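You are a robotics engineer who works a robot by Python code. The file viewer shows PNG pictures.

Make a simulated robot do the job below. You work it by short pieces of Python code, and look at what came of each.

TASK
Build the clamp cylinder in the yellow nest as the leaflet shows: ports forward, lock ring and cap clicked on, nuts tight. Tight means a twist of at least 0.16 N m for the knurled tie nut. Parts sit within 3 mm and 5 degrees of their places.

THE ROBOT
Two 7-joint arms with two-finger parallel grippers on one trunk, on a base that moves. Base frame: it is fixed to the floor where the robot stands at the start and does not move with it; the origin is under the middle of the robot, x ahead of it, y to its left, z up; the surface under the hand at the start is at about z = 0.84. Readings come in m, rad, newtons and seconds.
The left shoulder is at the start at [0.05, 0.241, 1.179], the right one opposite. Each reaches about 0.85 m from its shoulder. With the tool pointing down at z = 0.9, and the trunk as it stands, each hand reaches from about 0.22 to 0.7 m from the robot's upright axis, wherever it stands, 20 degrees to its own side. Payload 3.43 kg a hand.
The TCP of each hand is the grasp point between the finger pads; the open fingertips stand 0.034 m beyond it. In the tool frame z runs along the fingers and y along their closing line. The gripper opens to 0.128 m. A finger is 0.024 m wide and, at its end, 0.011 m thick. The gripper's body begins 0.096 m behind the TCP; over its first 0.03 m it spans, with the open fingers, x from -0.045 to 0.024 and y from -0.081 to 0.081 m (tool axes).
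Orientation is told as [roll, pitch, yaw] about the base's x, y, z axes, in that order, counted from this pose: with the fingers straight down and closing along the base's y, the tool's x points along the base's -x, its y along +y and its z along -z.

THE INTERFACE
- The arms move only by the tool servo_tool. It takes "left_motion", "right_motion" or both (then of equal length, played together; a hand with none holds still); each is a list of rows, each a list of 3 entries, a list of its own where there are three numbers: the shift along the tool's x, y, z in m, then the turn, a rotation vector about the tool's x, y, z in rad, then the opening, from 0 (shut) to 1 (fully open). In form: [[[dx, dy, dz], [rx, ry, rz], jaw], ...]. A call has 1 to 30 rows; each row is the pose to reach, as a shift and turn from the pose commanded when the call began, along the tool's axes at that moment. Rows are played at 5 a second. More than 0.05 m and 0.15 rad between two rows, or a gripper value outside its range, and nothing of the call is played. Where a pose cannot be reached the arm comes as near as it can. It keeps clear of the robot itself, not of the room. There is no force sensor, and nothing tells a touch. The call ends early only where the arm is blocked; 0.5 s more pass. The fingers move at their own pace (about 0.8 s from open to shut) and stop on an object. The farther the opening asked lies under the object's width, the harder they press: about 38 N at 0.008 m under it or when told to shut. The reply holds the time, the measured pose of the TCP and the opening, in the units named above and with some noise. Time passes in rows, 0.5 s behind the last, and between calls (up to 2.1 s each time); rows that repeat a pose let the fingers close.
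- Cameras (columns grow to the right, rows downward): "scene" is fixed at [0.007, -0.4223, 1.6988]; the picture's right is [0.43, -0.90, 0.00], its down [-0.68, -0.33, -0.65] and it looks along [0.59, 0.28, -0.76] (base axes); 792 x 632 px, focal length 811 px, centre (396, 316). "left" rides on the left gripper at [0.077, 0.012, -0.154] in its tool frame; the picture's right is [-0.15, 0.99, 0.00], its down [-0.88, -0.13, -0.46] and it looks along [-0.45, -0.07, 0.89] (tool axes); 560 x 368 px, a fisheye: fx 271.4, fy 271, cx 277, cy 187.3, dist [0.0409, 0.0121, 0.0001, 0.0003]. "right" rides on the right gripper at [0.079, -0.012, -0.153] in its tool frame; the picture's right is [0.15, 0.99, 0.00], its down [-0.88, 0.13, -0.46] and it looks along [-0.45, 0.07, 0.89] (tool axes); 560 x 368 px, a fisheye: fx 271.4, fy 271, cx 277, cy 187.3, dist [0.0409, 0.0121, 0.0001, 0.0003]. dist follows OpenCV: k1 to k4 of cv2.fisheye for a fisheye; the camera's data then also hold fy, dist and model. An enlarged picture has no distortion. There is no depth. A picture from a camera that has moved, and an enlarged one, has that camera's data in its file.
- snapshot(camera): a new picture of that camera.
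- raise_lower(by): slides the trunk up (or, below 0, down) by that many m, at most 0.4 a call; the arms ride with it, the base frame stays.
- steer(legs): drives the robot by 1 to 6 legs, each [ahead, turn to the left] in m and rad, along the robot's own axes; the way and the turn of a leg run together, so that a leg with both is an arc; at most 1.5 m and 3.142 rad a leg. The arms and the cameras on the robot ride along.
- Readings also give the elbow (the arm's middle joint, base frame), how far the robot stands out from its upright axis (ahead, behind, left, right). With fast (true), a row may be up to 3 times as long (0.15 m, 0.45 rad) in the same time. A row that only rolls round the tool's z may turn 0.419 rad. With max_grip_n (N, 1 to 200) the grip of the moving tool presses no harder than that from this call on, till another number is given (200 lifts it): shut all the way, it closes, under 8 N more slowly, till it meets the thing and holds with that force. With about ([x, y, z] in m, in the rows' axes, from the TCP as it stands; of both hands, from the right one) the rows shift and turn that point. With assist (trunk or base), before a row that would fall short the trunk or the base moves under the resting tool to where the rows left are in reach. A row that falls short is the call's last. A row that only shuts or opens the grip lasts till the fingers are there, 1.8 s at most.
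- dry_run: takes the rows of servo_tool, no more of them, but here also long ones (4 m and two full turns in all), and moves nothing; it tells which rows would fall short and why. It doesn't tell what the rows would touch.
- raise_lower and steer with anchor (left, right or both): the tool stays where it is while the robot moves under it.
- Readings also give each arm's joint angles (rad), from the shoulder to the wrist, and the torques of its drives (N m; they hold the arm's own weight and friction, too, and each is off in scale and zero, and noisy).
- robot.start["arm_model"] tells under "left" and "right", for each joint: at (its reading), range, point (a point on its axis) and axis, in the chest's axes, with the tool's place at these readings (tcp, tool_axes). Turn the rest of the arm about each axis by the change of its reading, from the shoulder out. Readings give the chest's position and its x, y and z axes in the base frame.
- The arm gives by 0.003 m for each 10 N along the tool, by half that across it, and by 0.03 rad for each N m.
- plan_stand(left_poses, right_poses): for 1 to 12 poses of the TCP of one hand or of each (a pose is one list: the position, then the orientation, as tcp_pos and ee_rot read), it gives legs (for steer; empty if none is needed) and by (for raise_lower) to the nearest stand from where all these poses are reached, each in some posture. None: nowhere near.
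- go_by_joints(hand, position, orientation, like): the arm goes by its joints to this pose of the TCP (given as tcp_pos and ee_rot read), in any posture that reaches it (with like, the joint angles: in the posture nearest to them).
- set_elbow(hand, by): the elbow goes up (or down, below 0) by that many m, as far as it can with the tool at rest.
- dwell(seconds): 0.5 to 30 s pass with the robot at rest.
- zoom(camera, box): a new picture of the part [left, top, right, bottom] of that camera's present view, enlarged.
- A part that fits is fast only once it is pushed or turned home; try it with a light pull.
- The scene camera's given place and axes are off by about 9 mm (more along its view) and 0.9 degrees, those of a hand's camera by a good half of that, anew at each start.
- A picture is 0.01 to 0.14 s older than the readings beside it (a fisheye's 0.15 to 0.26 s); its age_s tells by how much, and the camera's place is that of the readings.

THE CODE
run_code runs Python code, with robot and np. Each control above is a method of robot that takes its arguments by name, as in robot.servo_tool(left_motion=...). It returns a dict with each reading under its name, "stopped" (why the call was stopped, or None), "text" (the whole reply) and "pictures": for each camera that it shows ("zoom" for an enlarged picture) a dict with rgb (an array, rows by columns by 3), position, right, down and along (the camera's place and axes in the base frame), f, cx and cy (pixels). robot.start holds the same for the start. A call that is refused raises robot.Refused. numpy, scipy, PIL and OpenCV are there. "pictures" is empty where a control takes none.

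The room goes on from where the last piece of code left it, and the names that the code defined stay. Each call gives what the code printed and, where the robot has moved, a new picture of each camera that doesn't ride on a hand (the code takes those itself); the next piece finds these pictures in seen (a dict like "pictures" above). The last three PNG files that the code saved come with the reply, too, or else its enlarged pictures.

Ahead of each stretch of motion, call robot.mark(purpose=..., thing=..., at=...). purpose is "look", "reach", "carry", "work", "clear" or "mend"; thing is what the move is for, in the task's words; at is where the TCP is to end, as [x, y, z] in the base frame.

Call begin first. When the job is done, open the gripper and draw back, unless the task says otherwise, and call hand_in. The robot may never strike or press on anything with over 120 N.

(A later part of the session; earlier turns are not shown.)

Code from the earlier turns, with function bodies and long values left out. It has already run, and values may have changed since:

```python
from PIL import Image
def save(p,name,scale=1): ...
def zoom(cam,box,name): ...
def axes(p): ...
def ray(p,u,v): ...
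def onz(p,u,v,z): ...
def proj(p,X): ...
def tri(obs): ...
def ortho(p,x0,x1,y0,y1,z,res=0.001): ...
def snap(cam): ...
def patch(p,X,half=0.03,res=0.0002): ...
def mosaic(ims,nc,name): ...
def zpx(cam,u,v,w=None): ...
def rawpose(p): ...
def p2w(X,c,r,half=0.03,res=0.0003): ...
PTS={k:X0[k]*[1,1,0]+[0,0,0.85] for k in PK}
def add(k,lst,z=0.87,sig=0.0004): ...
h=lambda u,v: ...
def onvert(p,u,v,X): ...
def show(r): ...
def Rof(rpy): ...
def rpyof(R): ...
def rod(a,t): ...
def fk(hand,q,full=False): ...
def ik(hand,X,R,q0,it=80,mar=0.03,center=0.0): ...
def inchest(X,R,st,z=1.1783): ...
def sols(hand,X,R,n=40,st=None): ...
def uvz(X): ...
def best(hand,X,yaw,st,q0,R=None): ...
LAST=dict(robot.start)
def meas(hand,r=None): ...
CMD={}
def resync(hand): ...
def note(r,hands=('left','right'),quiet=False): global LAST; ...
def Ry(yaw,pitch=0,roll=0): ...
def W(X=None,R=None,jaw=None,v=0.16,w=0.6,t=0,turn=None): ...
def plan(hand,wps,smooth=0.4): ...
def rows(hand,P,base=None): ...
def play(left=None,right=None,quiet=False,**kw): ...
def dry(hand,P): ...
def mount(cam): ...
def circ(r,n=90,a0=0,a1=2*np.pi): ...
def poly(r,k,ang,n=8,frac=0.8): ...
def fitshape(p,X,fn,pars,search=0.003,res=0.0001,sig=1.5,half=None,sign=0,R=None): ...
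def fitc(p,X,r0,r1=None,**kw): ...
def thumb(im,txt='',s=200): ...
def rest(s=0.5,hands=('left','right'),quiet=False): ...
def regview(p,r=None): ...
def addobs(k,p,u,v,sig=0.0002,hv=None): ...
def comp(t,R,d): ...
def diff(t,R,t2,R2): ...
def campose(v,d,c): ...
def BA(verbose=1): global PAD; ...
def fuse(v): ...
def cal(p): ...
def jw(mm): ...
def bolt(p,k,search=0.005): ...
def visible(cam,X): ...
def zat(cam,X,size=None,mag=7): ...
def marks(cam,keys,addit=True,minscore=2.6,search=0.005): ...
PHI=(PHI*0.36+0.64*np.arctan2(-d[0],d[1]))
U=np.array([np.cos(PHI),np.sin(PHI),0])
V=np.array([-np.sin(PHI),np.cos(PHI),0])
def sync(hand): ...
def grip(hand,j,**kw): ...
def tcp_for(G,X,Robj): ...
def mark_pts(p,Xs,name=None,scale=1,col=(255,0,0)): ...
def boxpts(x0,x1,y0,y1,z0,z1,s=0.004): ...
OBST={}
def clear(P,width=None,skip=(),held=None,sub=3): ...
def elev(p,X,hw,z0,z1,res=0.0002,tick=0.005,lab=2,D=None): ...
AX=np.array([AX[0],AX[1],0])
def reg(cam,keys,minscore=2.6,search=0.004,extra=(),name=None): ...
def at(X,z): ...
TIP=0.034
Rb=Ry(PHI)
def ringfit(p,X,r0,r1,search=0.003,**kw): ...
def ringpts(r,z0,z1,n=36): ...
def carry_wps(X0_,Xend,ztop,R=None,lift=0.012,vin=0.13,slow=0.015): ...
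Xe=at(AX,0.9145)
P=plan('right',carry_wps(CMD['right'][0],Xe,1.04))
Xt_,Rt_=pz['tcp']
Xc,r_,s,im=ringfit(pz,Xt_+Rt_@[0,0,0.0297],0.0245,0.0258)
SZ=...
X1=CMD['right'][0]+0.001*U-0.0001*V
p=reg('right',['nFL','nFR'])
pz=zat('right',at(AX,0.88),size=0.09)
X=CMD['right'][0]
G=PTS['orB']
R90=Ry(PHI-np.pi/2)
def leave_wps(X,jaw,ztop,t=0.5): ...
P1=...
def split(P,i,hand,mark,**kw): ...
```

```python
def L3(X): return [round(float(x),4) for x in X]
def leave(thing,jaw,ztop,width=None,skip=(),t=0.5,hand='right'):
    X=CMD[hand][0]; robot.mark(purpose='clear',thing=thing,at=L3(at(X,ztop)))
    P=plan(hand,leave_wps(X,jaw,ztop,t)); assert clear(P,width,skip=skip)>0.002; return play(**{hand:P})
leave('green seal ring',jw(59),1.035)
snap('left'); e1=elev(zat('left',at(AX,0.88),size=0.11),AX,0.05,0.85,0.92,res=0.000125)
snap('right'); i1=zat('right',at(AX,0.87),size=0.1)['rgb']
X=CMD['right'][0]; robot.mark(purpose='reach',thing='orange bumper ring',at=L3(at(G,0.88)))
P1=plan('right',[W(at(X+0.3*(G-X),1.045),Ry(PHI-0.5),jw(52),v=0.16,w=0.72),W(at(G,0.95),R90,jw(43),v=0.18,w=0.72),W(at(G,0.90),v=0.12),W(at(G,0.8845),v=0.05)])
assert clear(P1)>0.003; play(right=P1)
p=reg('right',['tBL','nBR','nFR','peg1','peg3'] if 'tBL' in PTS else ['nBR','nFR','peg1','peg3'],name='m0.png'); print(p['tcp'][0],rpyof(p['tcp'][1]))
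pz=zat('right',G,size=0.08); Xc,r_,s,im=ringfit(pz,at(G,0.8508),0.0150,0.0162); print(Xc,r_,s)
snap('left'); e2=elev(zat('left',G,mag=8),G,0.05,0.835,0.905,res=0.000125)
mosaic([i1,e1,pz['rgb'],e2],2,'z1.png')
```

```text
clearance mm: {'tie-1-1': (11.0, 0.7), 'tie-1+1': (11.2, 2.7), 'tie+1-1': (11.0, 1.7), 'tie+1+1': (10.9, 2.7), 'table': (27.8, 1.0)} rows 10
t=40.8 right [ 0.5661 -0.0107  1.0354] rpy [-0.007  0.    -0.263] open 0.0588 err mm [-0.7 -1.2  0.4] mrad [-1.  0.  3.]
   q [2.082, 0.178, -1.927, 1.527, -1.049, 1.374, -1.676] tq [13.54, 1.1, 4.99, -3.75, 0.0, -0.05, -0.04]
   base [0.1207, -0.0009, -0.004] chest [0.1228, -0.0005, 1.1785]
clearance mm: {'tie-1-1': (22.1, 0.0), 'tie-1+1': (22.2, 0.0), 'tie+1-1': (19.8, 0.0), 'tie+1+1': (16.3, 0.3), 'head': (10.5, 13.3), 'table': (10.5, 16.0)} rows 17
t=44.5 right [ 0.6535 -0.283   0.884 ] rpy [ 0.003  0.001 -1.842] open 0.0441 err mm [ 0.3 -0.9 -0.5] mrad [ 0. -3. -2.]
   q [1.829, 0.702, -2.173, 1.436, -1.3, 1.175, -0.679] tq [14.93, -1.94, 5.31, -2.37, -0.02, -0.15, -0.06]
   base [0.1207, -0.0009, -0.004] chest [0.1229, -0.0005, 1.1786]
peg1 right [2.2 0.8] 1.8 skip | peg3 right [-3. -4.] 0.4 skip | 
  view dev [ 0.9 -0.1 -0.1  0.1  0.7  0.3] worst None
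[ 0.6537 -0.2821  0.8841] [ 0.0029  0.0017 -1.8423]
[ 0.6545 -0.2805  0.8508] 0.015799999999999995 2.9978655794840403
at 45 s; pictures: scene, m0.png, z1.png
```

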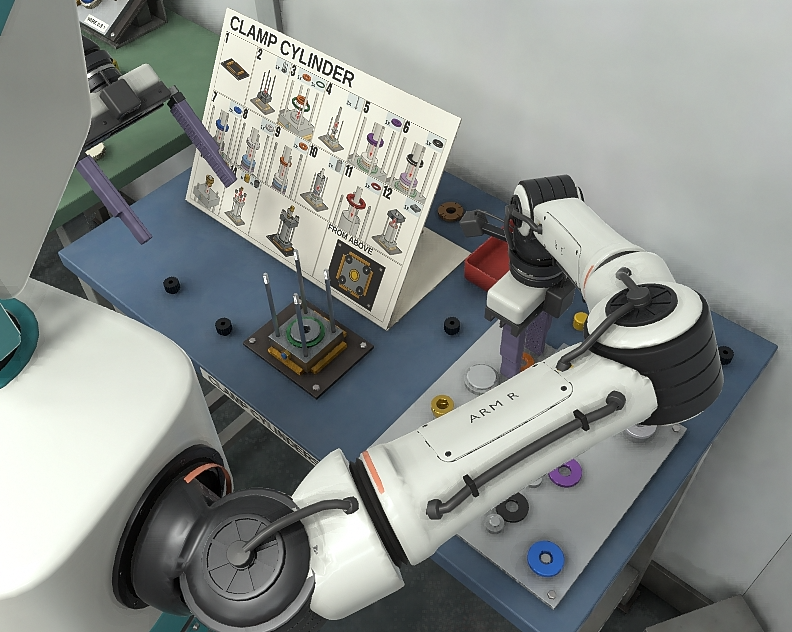

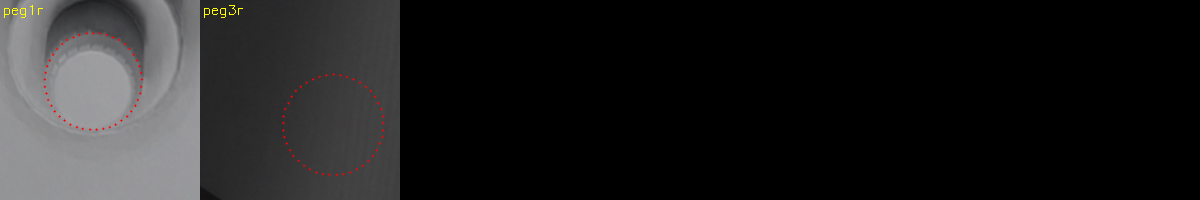

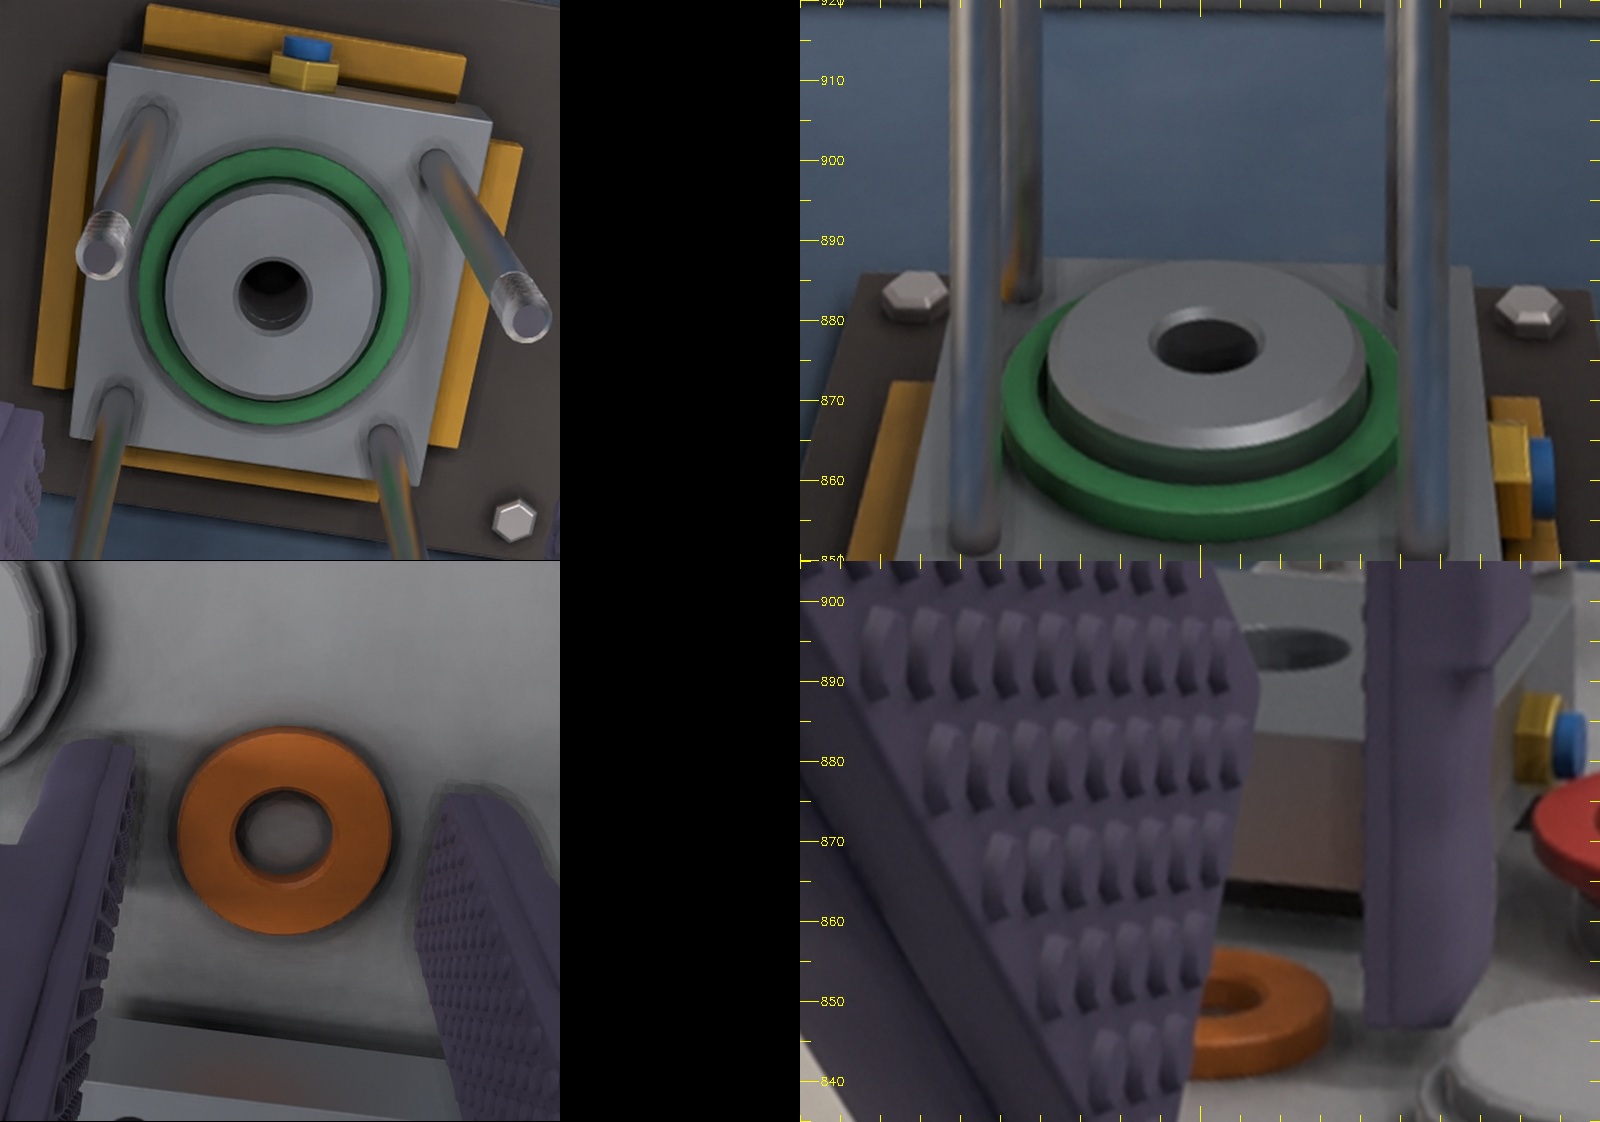

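```python
def close_at(X,R,jaw,thing,hand='right',n=3,t=0.3,**kw):
    robot.mark(purpose='reach',thing=thing,at=L3(X))
    P=plan(hand,[W(X,R,jaw,t=t,v=0.03)],smooth=0.1); P+=[(P[-1][0],P[-1][1],0.0)]*n
    return play(**{hand:P},**kw)
def inhand(ztool,r0,r1,hand='right',search=0.003,size=0.08):
    p=cal(snap(hand)); Xt_,Rt_=p['tcp']; pz=zat(hand,Xt_+Rt_@[0,0,ztool],size=size)
    Xc,r_,s,im=ringfit(pz,Xt_+Rt_@[0,0,ztool],r0,r1,search=search); g=Rt_.T@(Xc-Xt_)
    print('held',Xc,'r',round(r_,4),'score',round(s,1),'in tool mm',np.round(g*1000,1)); return Xc,g,pz,im
CMD['right']=p['tcp']
close_at(at(Xc,0.8798),R90,jw(37),'orange bumper ring')
Xc,g,pz,im=inhand(0.0290,0.0150,0.0162)
snap('left'); e2=elev(zat('left',G,mag=8),G,0.05,0.835,0.905,res=0.000125); mosaic([pz['rgb'],e2],2,'z0.png')
```

```text
t=46.1 right [ 0.6542 -0.2804  0.8803] rpy [-0.004 -0.006 -1.84 ] open 0.0296 err mm [-0.3  0.1  0.5] mrad [-5.  5.  0.]
   q [1.817, 0.686, -2.173, 1.419, -1.297, 1.178, -0.682] tq [15.24, -1.29, 5.32, -2.15, 0.06, -0.08, -0.06]
   base [0.1207, -0.0009, -0.004] chest [0.1228, -0.0005, 1.1786]
held [ 0.6541 -0.2809  0.8513] r 0.0159 score 2.6 in tool mm [-0.7 -0.3 29. ]
at 46 s; pictures: scene, z0.png
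```

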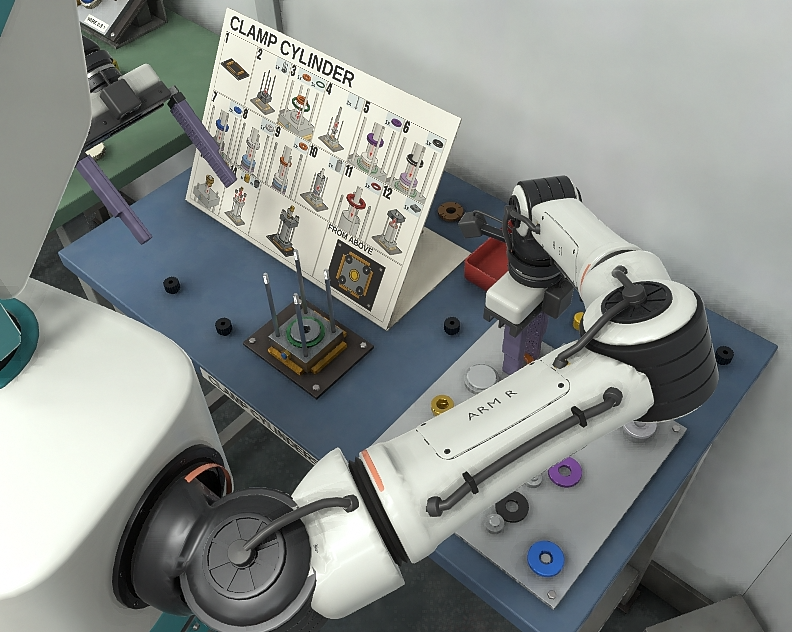

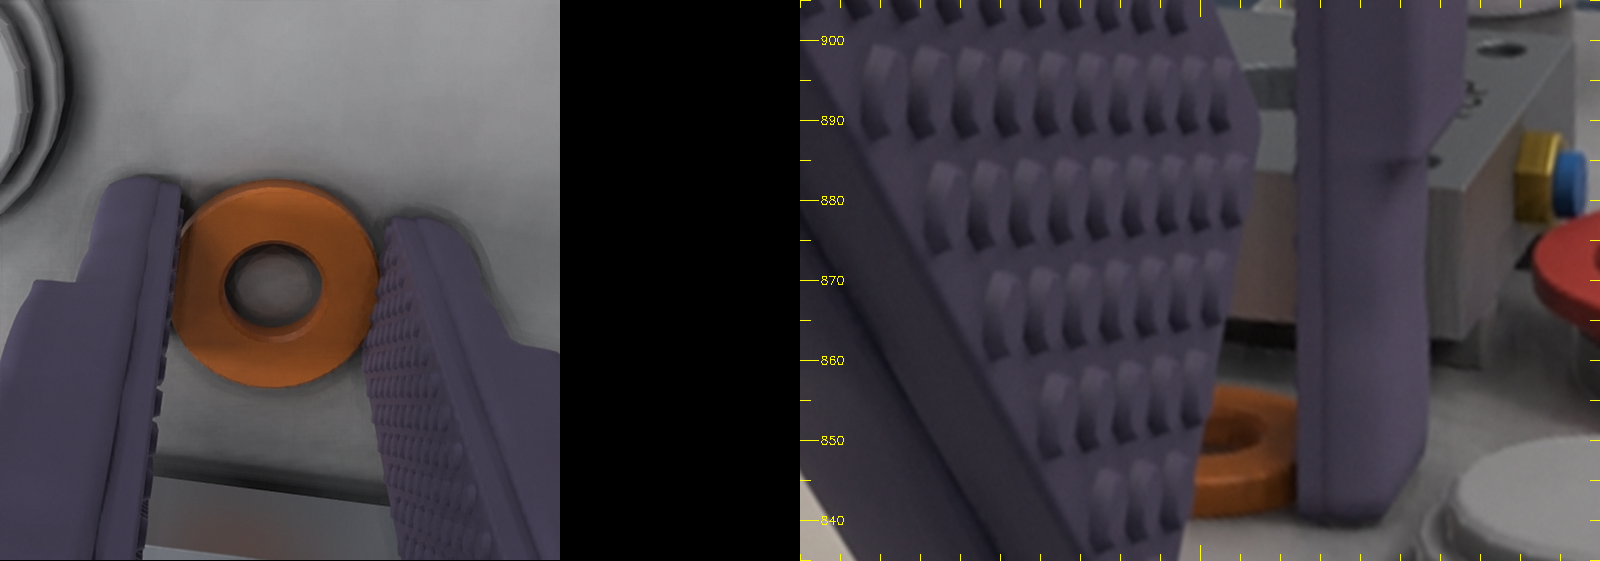

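```python
def still(P): return P+[P[-1]]
CMD['right']=(CMD['right'][0],CMD['right'][1])
Xe=at(AX,0.914)-Rb@[g[0],0,0]
robot.mark(purpose='carry',thing='orange bumper ring',at=L3(at(Xe,0.910)))
wp=carry_wps(CMD['right'][0],Xe,1.04); wp[1]=W(CMD['right'][0]+[0,0,0.045],v=0.16); wp[2]['R']=Ry(PHI-0.3); wp[2]['w']=0.72; wp[3]['R']=Rb
P=still(plan('right',wp)); assert clear(P,0.03,held=ringpts(0.016,0.029,0.034))>0.003
play(right=P)
p=reg('right',['nFL','nFR','nBL','nBR'],name='m0.png'); print(p['tcp'][0],rpyof(p['tcp'][1]))
Xc,g,pz,im=inhand(0.0290,0.0150,0.0162); print('off uv',np.round(uvz(Xc-AX)[:2]*1000,1))
pl_=reg('left',['nFL','nFR','nBR','nBL'],minscore=2.0,name='m1.png')
def side(z0,z1,hw=0.05,res=0.000125,X=None):
    X=AX if X is None else X
    return elev(zat('left',at(X,(z0+z1)/2),size=max(2*hw,z1-z0)*1.15),X,hw,z0,z1,res=res)
mosaic([pz['rgb'],side(0.85,0.92)],2,'z0.png')
```

```text
clearance mm: {'tie-1-1': (10.2, 16.0), 'tie-1+1': (10.5, 16.0), 'tie+1-1': (11.9, 16.0), 'tie+1+1': (11.5, 16.0), 'head': (7.7, 0.0), 'table': (8.3, 0.0)} rows 24
t=51.1 right [ 0.564  -0.0114  0.9157] rpy [ 0.004  0.009 -0.27 ] open 0.0296 err mm [-2.  -1.8  1.7] mrad [ 6.  8. -1.]
   q [1.812, 0.19, -1.953, 1.587, -1.318, 1.237, -1.566] tq [14.54, 0.66, 5.6, -2.39, 0.07, -0.06, -0.1]
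   base [0.1207, -0.0009, -0.004] chest [0.1211, 0.0003, 1.1776]
nFL right [ 0.2 -0.6] 5.1  | nFR right [-0.1 -1.4] 4.1  | nBL right [ 3.8 -2.8] 0.6 skip | nBR right [ 0.4 -1.5] 4.3  | 
  view dev [-0.2  1.4  0.5 -0.  -0.5  0. ] worst 0.13
[ 0.5645 -0.0101  0.9152] [ 0.004   0.0085 -0.27  ]
held [ 0.565  -0.0103  0.8862] r 0.0159 score 2.8 in tool mm [-0.8 -0.2 29. ]
off uv [-1.4 -0.9]
nFL left [-1.  -0.8] 3.6  | nFR left [-1.2 -1.3] 2.6  | nBR left [-1.1 -1.4] 2.6  | nBL left [-0.7 -0.9] 3.5  | 
  view dev [ 0.3  0.1  0.  -0.7  1.4 -0.2] worst 0.15
at 51 s; pictures: scene, m0.png, m1.png, z0.png
```

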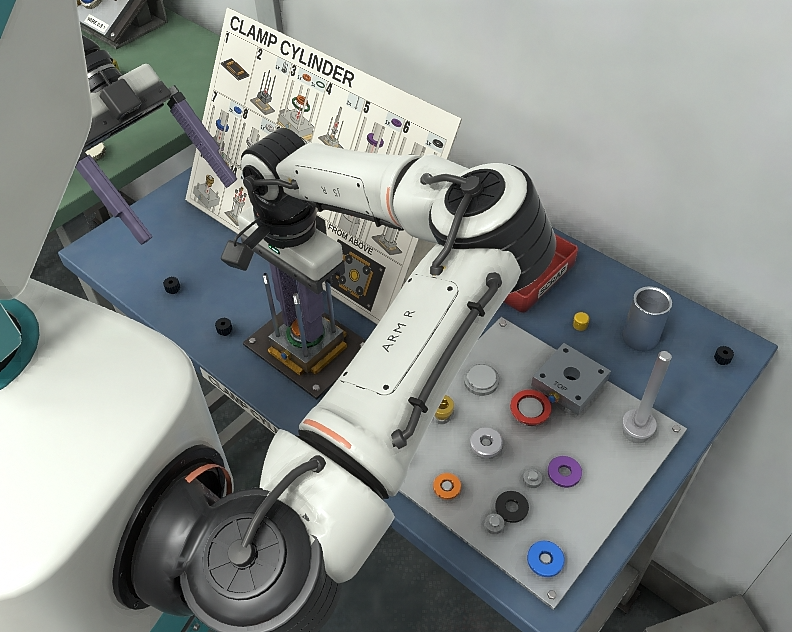

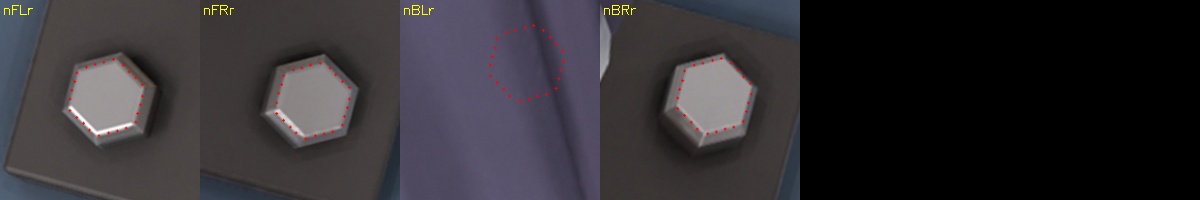

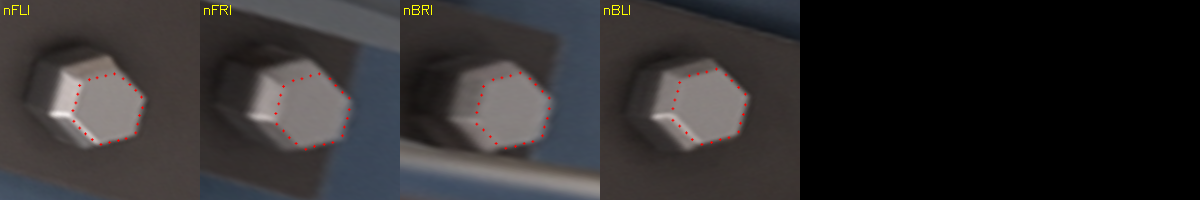

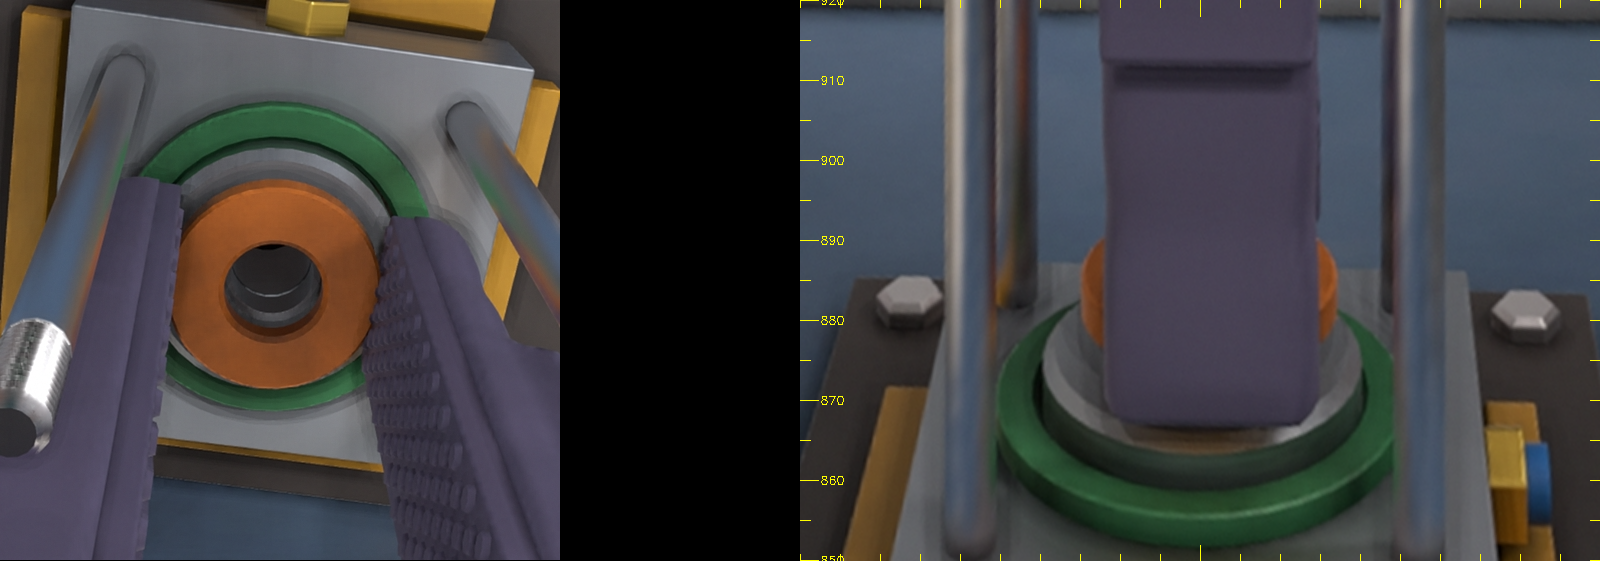

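```python
CMD['right']=p['tcp']; X1=CMD['right'][0]+0.0009*U+0.0009*V
robot.mark(purpose='carry',thing='orange bumper ring',at=L3(X1-[0,0,0.0053]))
play(right=still(plan('right',[W(X1-[0,0,0.002],t=0.3),W(X1-[0,0,0.0053],v=0.015)],smooth=0.2)))
p=reg('right',['nFL','nFR','nBR']); print(p['tcp'][0],rpyof(p['tcp'][1]))
Xc,g,pz,im=inhand(0.0290,0.0150,0.0162); print('off uv',np.round(uvz(Xc-AX)[:2]*1000,1))
NB=['nFL','nFR','nBR','nBL']; reg('left',NB,minscore=2.0); mosaic([pz['rgb'],side(0.85,0.92)],2,'z0.png')
# the piston rod, from the scene and the side camera
pl_=zat('left',[0.614,-0.444,0.93],size=0.18); save(pl_,'z1.png',2)
```

```text
t=52.2 right [ 0.5659 -0.0101  0.9117] rpy [ 0.006  0.006 -0.272] open 0.0296 err mm [ 0.3 -0.7  1.8] mrad [ 1. -3. -2.]
   q [1.803, 0.185, -1.957, 1.578, -1.325, 1.232, -1.567] tq [13.78, -0.09, 4.66, -1.51, 0.01, -0.21, -0.01]
   base [0.1207, -0.0009, -0.004] chest [0.1208, 0.0003, 1.1777]
nFL right [0.5 0. ] 5.1  | nFR right [ 0.2 -0.3] 4.3  | nBR right [ 0.4 -0.5] 4.6  | 
  view dev [ 0.   0.5  0.7  0.6 -0.6 -1.1] worst 0.13
[ 0.566  -0.0096  0.911 ] [ 0.0054  0.0054 -0.2709]
held [ 0.5666 -0.0098  0.882 ] r 0.016 score 2.7 in tool mm [-0.8 -0.2 29. ]
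off uv [-0. -0.]
nFL left [-1.  -0.9] 3.5  | nFR left [-1.3 -1.5] 2.7  | nBR left [-1.2 -1.5] 2.5  | nBL left [-0.9 -1.1] 3.6  | 
  view dev [ 0.4  0.2  0.  -0.8  1.5 -0.1] worst 0.15
at 52 s; pictures: scene, z0.png, z1.png
```

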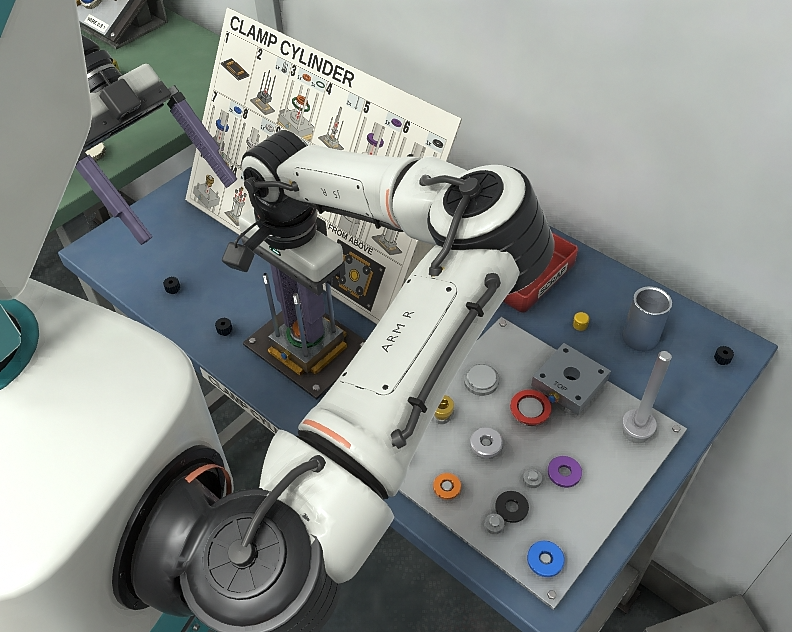

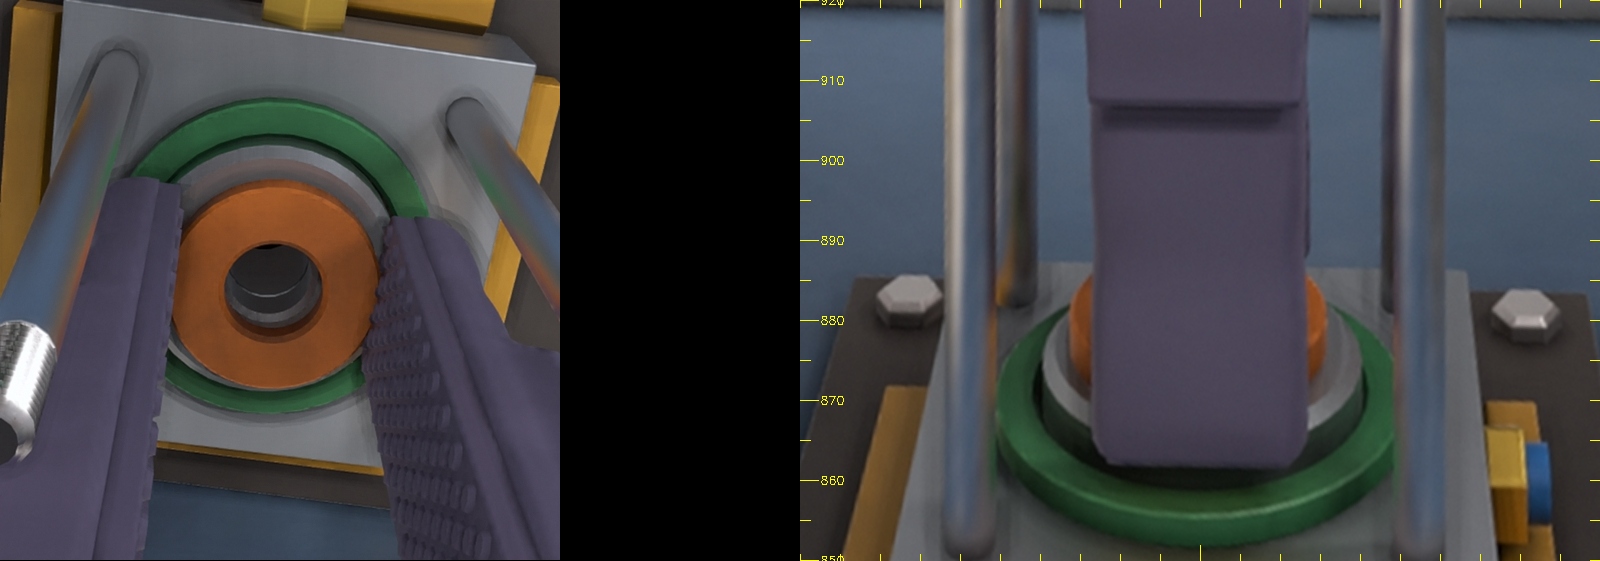

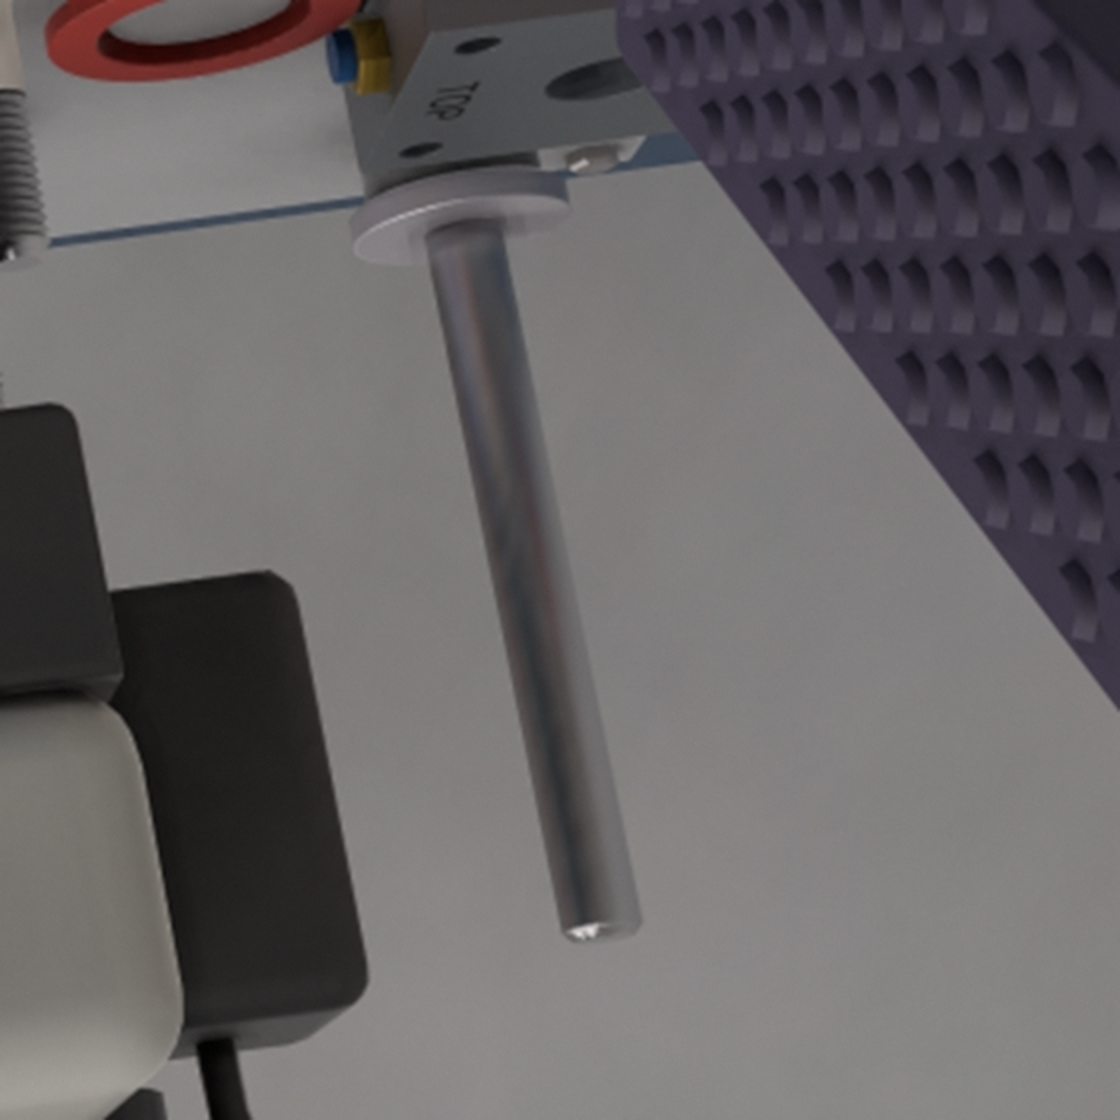

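```python
tip,e=tri([(cal(SZ['rod']),471,116),(pl_,299,467)]); fl,e2=tri([(cal(SZ['rod']),349,438),(pl_,232,114)]); print(tip,e,fl,e2,PTS['flange'])
CMD['right']=(CMD['right'][0],p['tcp'][1])
leave('orange bumper ring',jw(41),1.035)
reg('left',NB,minscore=2.0); e1=side(0.85,0.92); reg('right',NB); i1=zat('right',at(AX,0.88),size=0.08)['rgb']
RD_=(tip+fl)/2; OBST['rod']=(RD_[0],RD_[1],0.007,tip[2]); X=CMD['right'][0]; zg=tip[2]-0.075+TIP
robot.mark(purpose='reach',thing='piston rod',at=L3(at(RD_,zg)))
P=still(plan('right',[W(at(X+0.2*(RD_-X),1.06),Rb,v=0.2),W(at(RD_,1.06),Rb,jw(34),v=0.22),W(at(RD_,1.03),v=0.1),W(at(RD_,zg+0.01),v=0.12),W(at(RD_,zg),v=0.04)])); assert clear(P)>0.004; dry('right',P)
play(right=P)
p=cal(snap('right')); print(p['tcp'][0]); pz=zat('right',at(RD_,0.94),size=0.12)
reg('left',NB,minscore=2.0); e2=elev(zat('left',at(RD_,0.93),size=0.2),RD_,0.06,0.84,1.02,res=0.00032,tick=0.005)
mosaic([i1,e1,pz['rgb'],e2],2,'z0.png')
```

```text
[ 0.6126 -0.4439  0.9993] [0.0007351448990655869, 0.0007351448990654962] [ 0.6134 -0.4443  0.8673] [5.806357448978862e-05, 5.8063574489749625e-05] [ 0.6137 -0.4446  0.8661]
clearance mm: {'tie-1-1': (9.6, 3.0), 'tie-1+1': (10.0, 2.0), 'tie+1-1': (11.9, 1.7), 'tie+1+1': (11.5, 2.7)} rows 10
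t=54.6 right [ 0.5662 -0.01    1.0351] rpy [ 0.004  0.004 -0.268] open 0.0409 err mm [ 0.6 -0.6  0.1] mrad [-2. -1.  3.]
   q [1.99, 0.213, -1.81, 1.539, -1.15, 1.447, -1.627] tq [14.21, 0.72, 5.55, -3.17, 0.08, -0.01, -0.09]
   base [0.1207, -0.0009, -0.004] chest [0.1222, -0.0011, 1.1803]
nFL left [-0.4  0.1] 3.6  | nFR left [-0.6 -0.1] 2.6  | nBR left [-0.3  1.6] 2.3  | nBL left [-0.5  0.1] 3.5  | 
  view dev [-0.1 -0.1 -0.2 -0.3  0.4  0.3] worst 0.58
nFL right [1.5 0.1] 5.0  | nFR right [ 0.9 -0.9] 4.2  | nBR right [ 1.4 -1.3] 4.2  | nBL right [ 0.4 -4. ] 0.9 skip | 
  view dev [ 0.7  0.6  1.4  0.4 -0.  -1. ] worst 0.41
clearance mm: {'tie-1-1': (22.5, 0.0), 'tie-1+1': (23.0, 0.0), 'tie+1-1': (20.1, 0.0), 'tie+1+1': (20.1, 0.0), 'rod': (9.8, 11.7)} rows 19
every row is in reach
t=58.5 right [ 0.6157 -0.4462  0.9601] rpy [-0.004  0.001 -0.269] open 0.0345 err mm [ 2.7 -2.1  1.8] mrad [-4.  2.  0.]
   q [1.876, 1.1, -1.957, 1.422, -1.421, 1.485, -2.587] tq [12.24, -2.79, 5.88, -1.37, -0.03, -0.12, -0.05]
   base [0.1207, -0.0009, -0.004] chest [0.1229, 0.0003, 1.1788]
[ 0.6155 -0.4456  0.9607]
nFL left [-0.9 -0.6] 3.4  | nFR left [-1.1 -1.1] 2.4  | nBR left [-0.6  0.6] 2.2  | nBL left [-0.6 -1.1] 3.2  | 
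  view dev [ 0.3 -0.  -0.1 -0.6  0.7  0.1] worst 0.63
at 59 s; pictures: scene, z0.png
```

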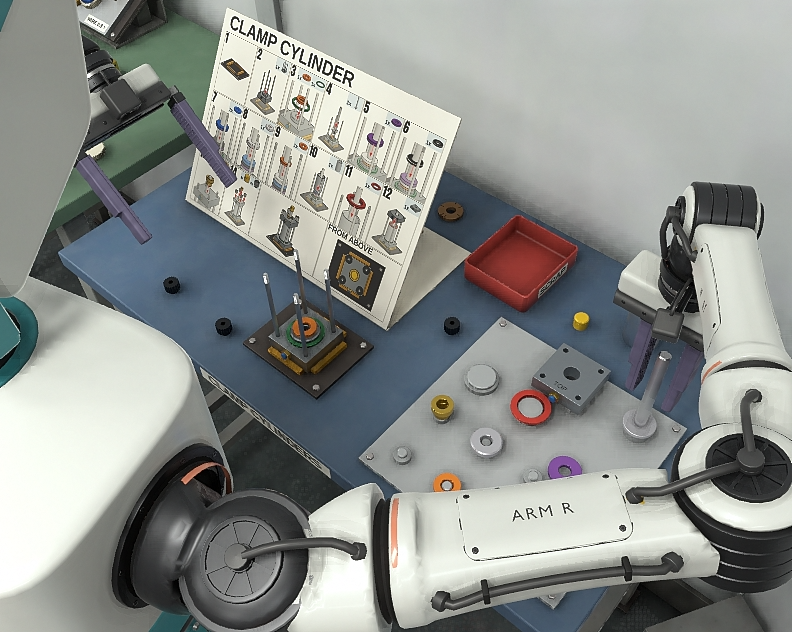

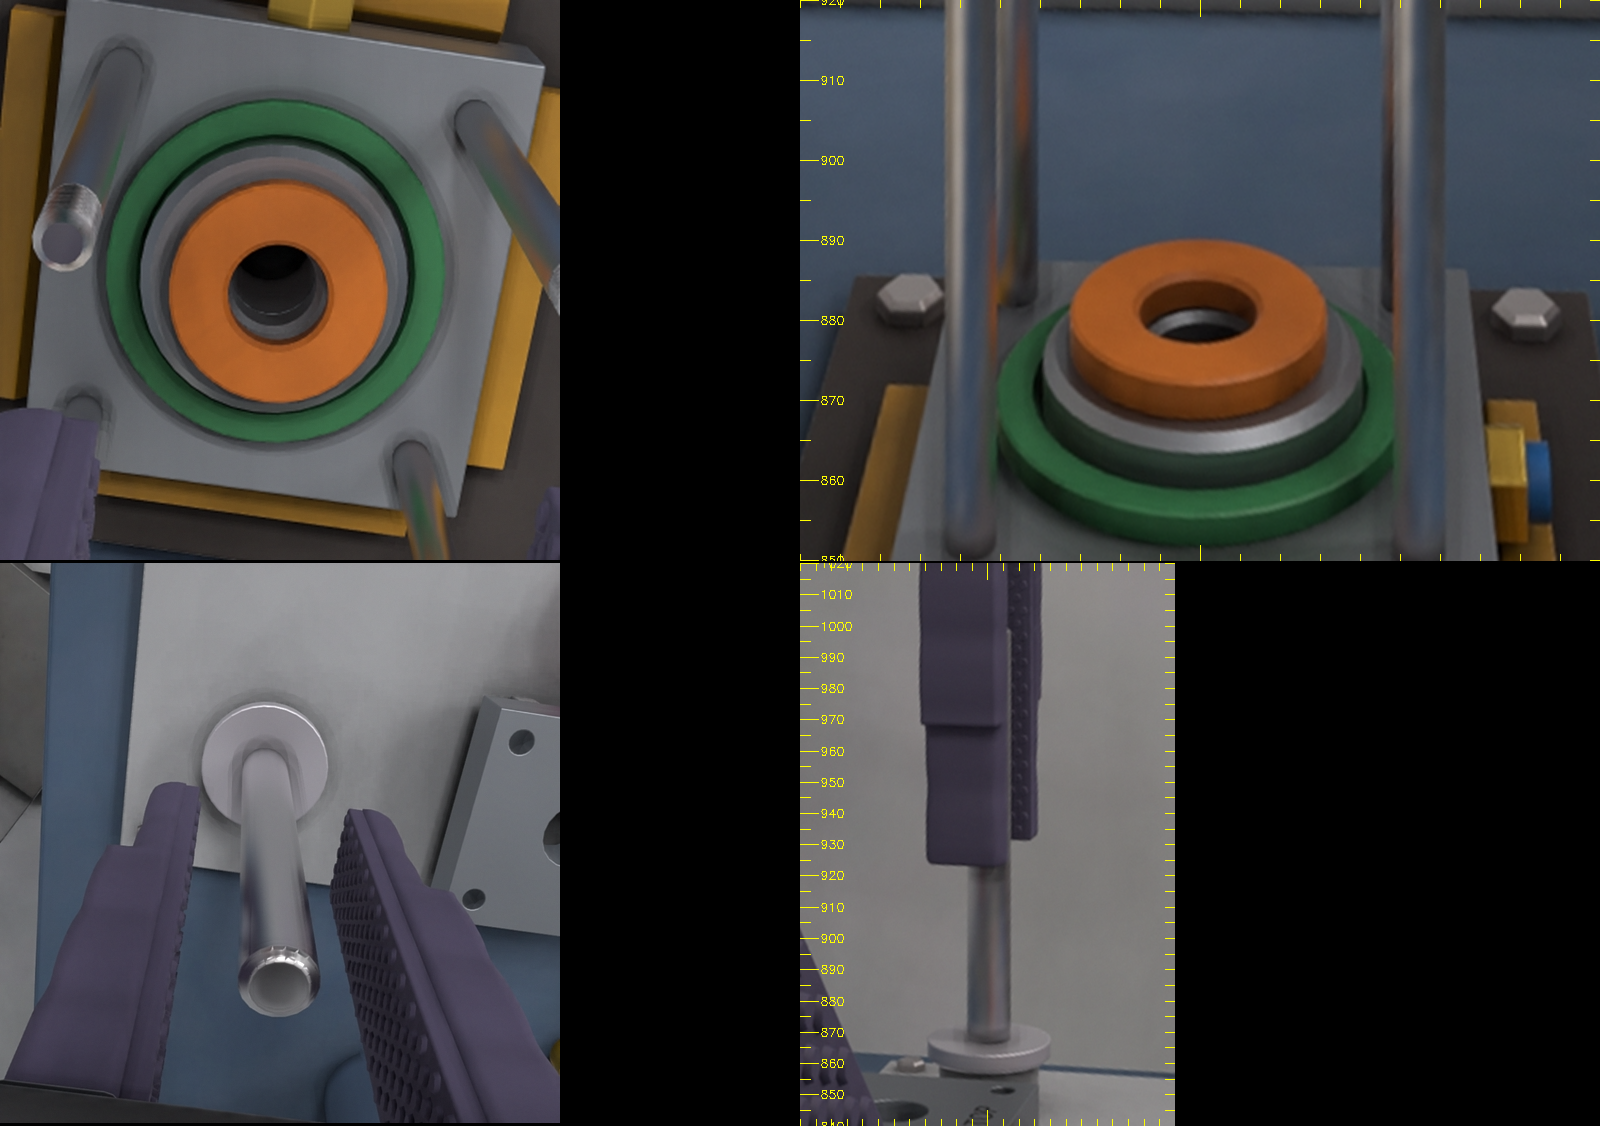

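```python
Xf,rf,s,i1=ringfit(pz,at(RD_,0.8668),0.0185,0.020,search=0.004); Xq,rq,s2,i2=ringfit(pz,at(RD_,0.9993),0.0045,0.0056,search=0.004)
print(Xf,rf,s,Xq,rq,s2,'tcp',p['tcp'][0]); mosaic([thumb(i1,'',300),thumb(i2,'',300)],2,'m0.png')
ps=zat('scene',at(RD_,0.93),size=0.2) if snap('scene') else None; save(ps,'z1.png')
```

```text
[ 0.6135 -0.4452  0.8668] 0.019699999999999992 3.3236918933047037 [ 0.614  -0.4451  0.9993] 0.005400000000000002 3.4893067685681016 tcp [ 0.6155 -0.4456  0.9607]
at 59 s; pictures: m0.png, z1.png
```

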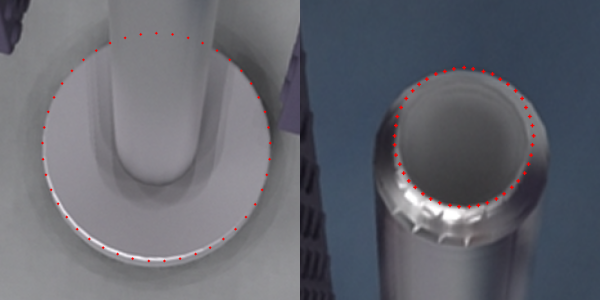

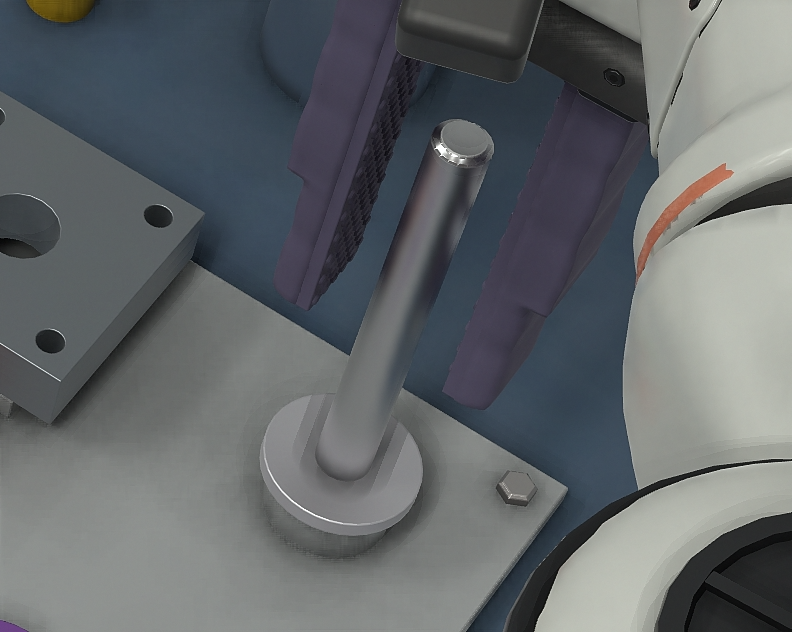

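```python
CMD['right']=p['tcp']
close_at([0.6138,-0.4452,0.960],Rb,jw(22),'piston rod',t=0.4)
def rodhold():
    p=cal(snap('right')); Xt_,Rt_=p['tcp']; pz=zat('right',Xt_+Rt_@[0,0,0.02],size=0.11)
    Xf,rf,s,i1=ringfit(pz,Xt_+Rt_@[0,0,0.0935],0.0190,0.020,search=0.004); Xq,rq,s2,i2=ringfit(pz,Xt_+Rt_@[0,0,-0.039],0.0048,0.0056,search=0.003)
    print('flange',Xf,round(rf,4),round(s,1),np.round(Rt_.T@(Xf-Xt_)*1000,1),'tip',Xq,round(rq,4),round(s2,1),np.round(Rt_.T@(Xq-Xt_)*1000,1)); return Xf,Xq,pz
Xf,Xq,pz=rodhold()
assert 0.010<LAST['right_opening']<0.015
del OBST['rod']
X=CMD['right'][0]; Xe=at(AX,1.001)
robot.mark(purpose='carry',thing='piston rod',at=L3(at(AX,0.98)))
wp=carry_wps(X,Xe,1.122,lift=0.022)
held=np.vstack([ringpts(0.0197,0.0935,0.099),ringpts(0.007,-0.04,0.115,12)])
P=still(plan('right',wp)); assert clear(P,0.014,held=held)>0.004; dry('right',P)
play(right=P)
p=reg('right',NB); print(p['tcp'][0],rpyof(p['tcp'][1])); Xf,Xq,pz=rodhold(); print('off uv flange',np.round(uvz(Xf-AX)[:2]*1000,1),'tip',np.round(uvz(Xq-AX)[:2]*1000,1))
reg('left',NB,minscore=2.4); mosaic([pz['rgb'],side(0.86,0.93)],2,'z0.png')
```

```text
t=60.2 right [ 0.6131 -0.4445  0.9598] rpy [ 0.001 -0.004 -0.267] open 0.0135 err mm [-0.7  0.7 -0.2] mrad [-0. -4.  2.]
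   q [1.88, 1.114, -1.955, 1.44, -1.424, 1.478, -2.581] tq [12.04, -2.92, 5.92, -1.45, 0.04, 0.01, -0.07]
   base [0.1207, -0.0009, -0.004] chest [0.1229, 0.0003, 1.1788]
flange [ 0.613  -0.4444  0.8665] 0.0198 2.7 [ 0.6 -0.2 93.5] tip [ 0.6139 -0.4449  0.999 ] 0.0054 3.1 [ -0.9  -0.2 -39. ]
clearance mm: {'tie-1-1': (13.1, 19.7), 'tie-1+1': (13.2, 19.7), 'tie+1-1': (13.2, 19.7), 'tie+1+1': (13.1, 19.7), 'table': (7.5, 0.0)} rows 24
every row is in reach
t=65.2 right [ 0.5647 -0.01    1.0002] rpy [ 0.001 -0.004 -0.267] open 0.0134 err mm [-1.9 -0.2 -0.8] mrad [-0. -4.  2.]
   q [1.96, 0.204, -1.869, 1.574, -1.189, 1.368, -1.6] tq [14.64, 0.81, 6.03, -2.99, -0.01, -0.13, 0.0]
   base [0.1207, -0.0009, -0.004] chest [0.1232, -0.0005, 1.1784]
nFL right [-0.5 -1.1] 5.0  | nFR right [-0.6 -0.9] 4.1  | nBR right [-0.8 -0.9] 4.1  | nBL right [-0.8 -1.1] 4.6  | 
  view dev [-0.2  1.6 -0.1 -0.5 -0.4 -0.1] worst 0.08
[ 0.5653 -0.0085  1.0003] [ 0.0015 -0.0044 -0.2669]
flange [ 0.5652 -0.0085  0.9068] 0.0199 3.3 [ 0.5 -0.2 93.5] tip [ 0.5657 -0.0085  1.0393] 0.0051 3.5 [ -0.6   0.1 -39. ]
off uv flange [-1.7  0.8] tip [-1.2  1. ]
nFL left [-0.8 -0.8] 3.8  | nFR left [-1.2 -1.3] 2.5  | nBR left [-1.2 -1.2] 2.5  | nBL left [-0.8 -0.9] 3.4  | 
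  view dev [ 0.3  0.1 -0.1 -0.6  1.3 -0.4] worst 0.23
at 65 s; pictures: scene, z0.png
```

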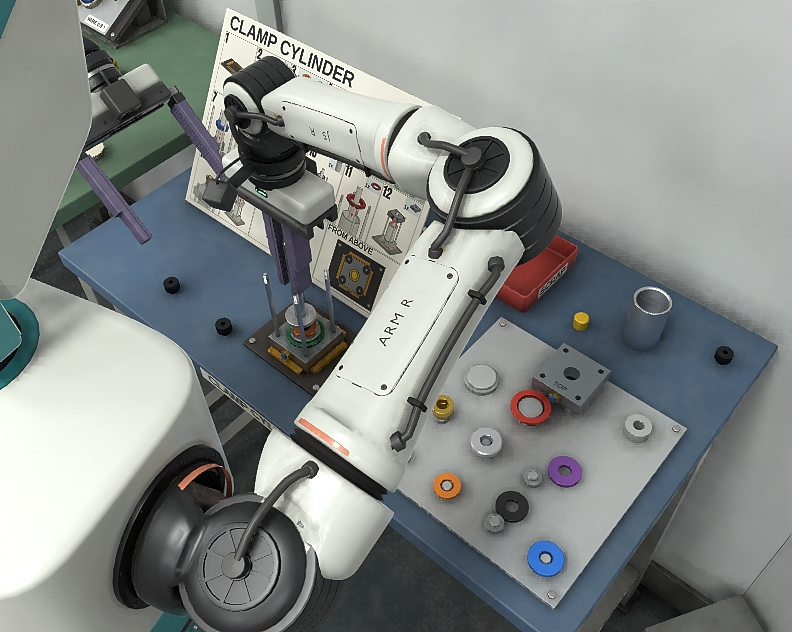

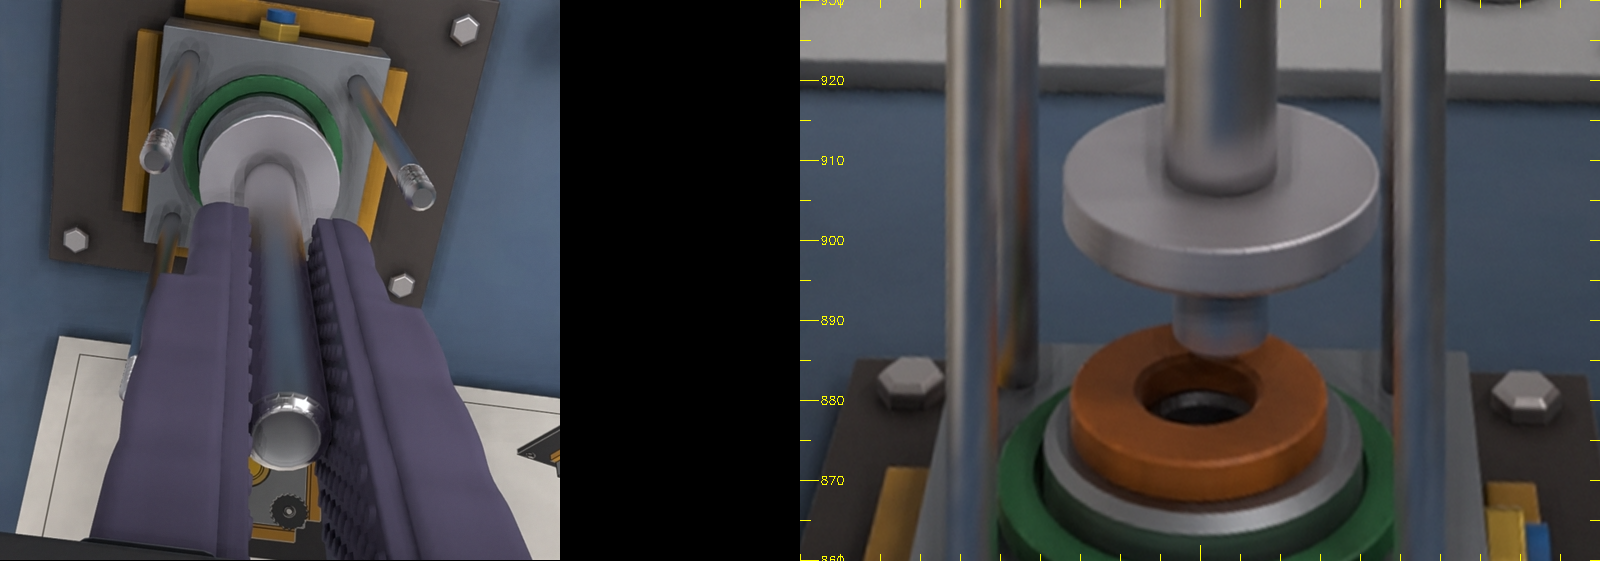

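```python
def force(hand,a,b):
    """force on the tool from the change of the drive torques between readings a and b"""
    x,r,P_,A_=fk(hand,b[hand+'_joint angles'],True); J=np.cross(A_,x-P_); dt=np.array(b[hand+'_joint torques'])-np.array(a[hand+'_joint torques'])
    w=np.array([1,1,1,1,3,3,0.]); return np.linalg.lstsq(J*w[:,None],dt*w,rcond=None)[0]
CMD['right']=p['tcp']; X1=CMD['right'][0]+0.0021*U-0.0008*V; A0=LAST
robot.mark(purpose='carry',thing='piston rod',at=L3(X1-[0,0,0.0222]))
play(right=still(plan('right',[W(X1-[0,0,0.003],t=0.4),W(X1-[0,0,0.0225],v=0.018)],smooth=0.2)))
print('force',force('right',A0,LAST))
p=reg('right',NB); print(p['tcp'][0],rpyof(p['tcp'][1])); Xf,Xq,pz=rodhold(); print('off uv flange',np.round(uvz(Xf-AX)[:2]*1000,1),'tip',np.round(uvz(Xq-AX)[:2]*1000,1))
reg('left',NB,minscore=2.4); mosaic([pz['rgb'],side(0.86,0.93)],2,'z0.png')
```

```text
t=67.2 right [ 0.5671 -0.0101  0.9797] rpy [-0.001 -0.009 -0.266] open 0.0134 err mm [ 0.  -0.3  1.9] mrad [-4. -4.  1.]
   q [1.925, 0.199, -1.892, 1.578, -1.223, 1.337, -1.593] tq [12.59, 0.16, 5.26, -2.43, 0.23, -0.58, -0.07]
   base [0.1207, -0.0009, -0.004] chest [0.1227, -0.0006, 1.1785]
force [-0.2567  1.8961 -4.807 ]
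nFL right [ 0.6 -0.5] 4.9  | nFR right [ 0.5 -0.8] 4.1  | nBR right [ 0.6 -0.8] 4.2  | nBL right [ 0.6 -0.4] 3.2  | 
  view dev [0.7 0.5 0.1 0.6 0.7 0.4] worst 0.11
[ 0.5665 -0.0094  0.9796] [-0.0016 -0.0083 -0.2664]
flange [ 0.5667 -0.0098  0.8861] 0.0199 3.5 [ 0.5 -0.2 93.5] tip [ 0.5671 -0.0097  1.0186] 0.0054 3.3 [ -1.   -0.2 -39. ]
off uv flange [0.1 0. ] tip [0.4 0.2]
nFL left [-1.  -1.3] 3.4  | nFR left [-1.5 -1.6] 2.5  | nBR left [-1.3 -1.6] 2.4  | nBL left [-1.  -1.2] 3.4  | 
  view dev [ 0.5  0.1 -0.1 -1.   1.6 -0.1] worst 0.16
at 67 s; pictures: scene, z0.png
```

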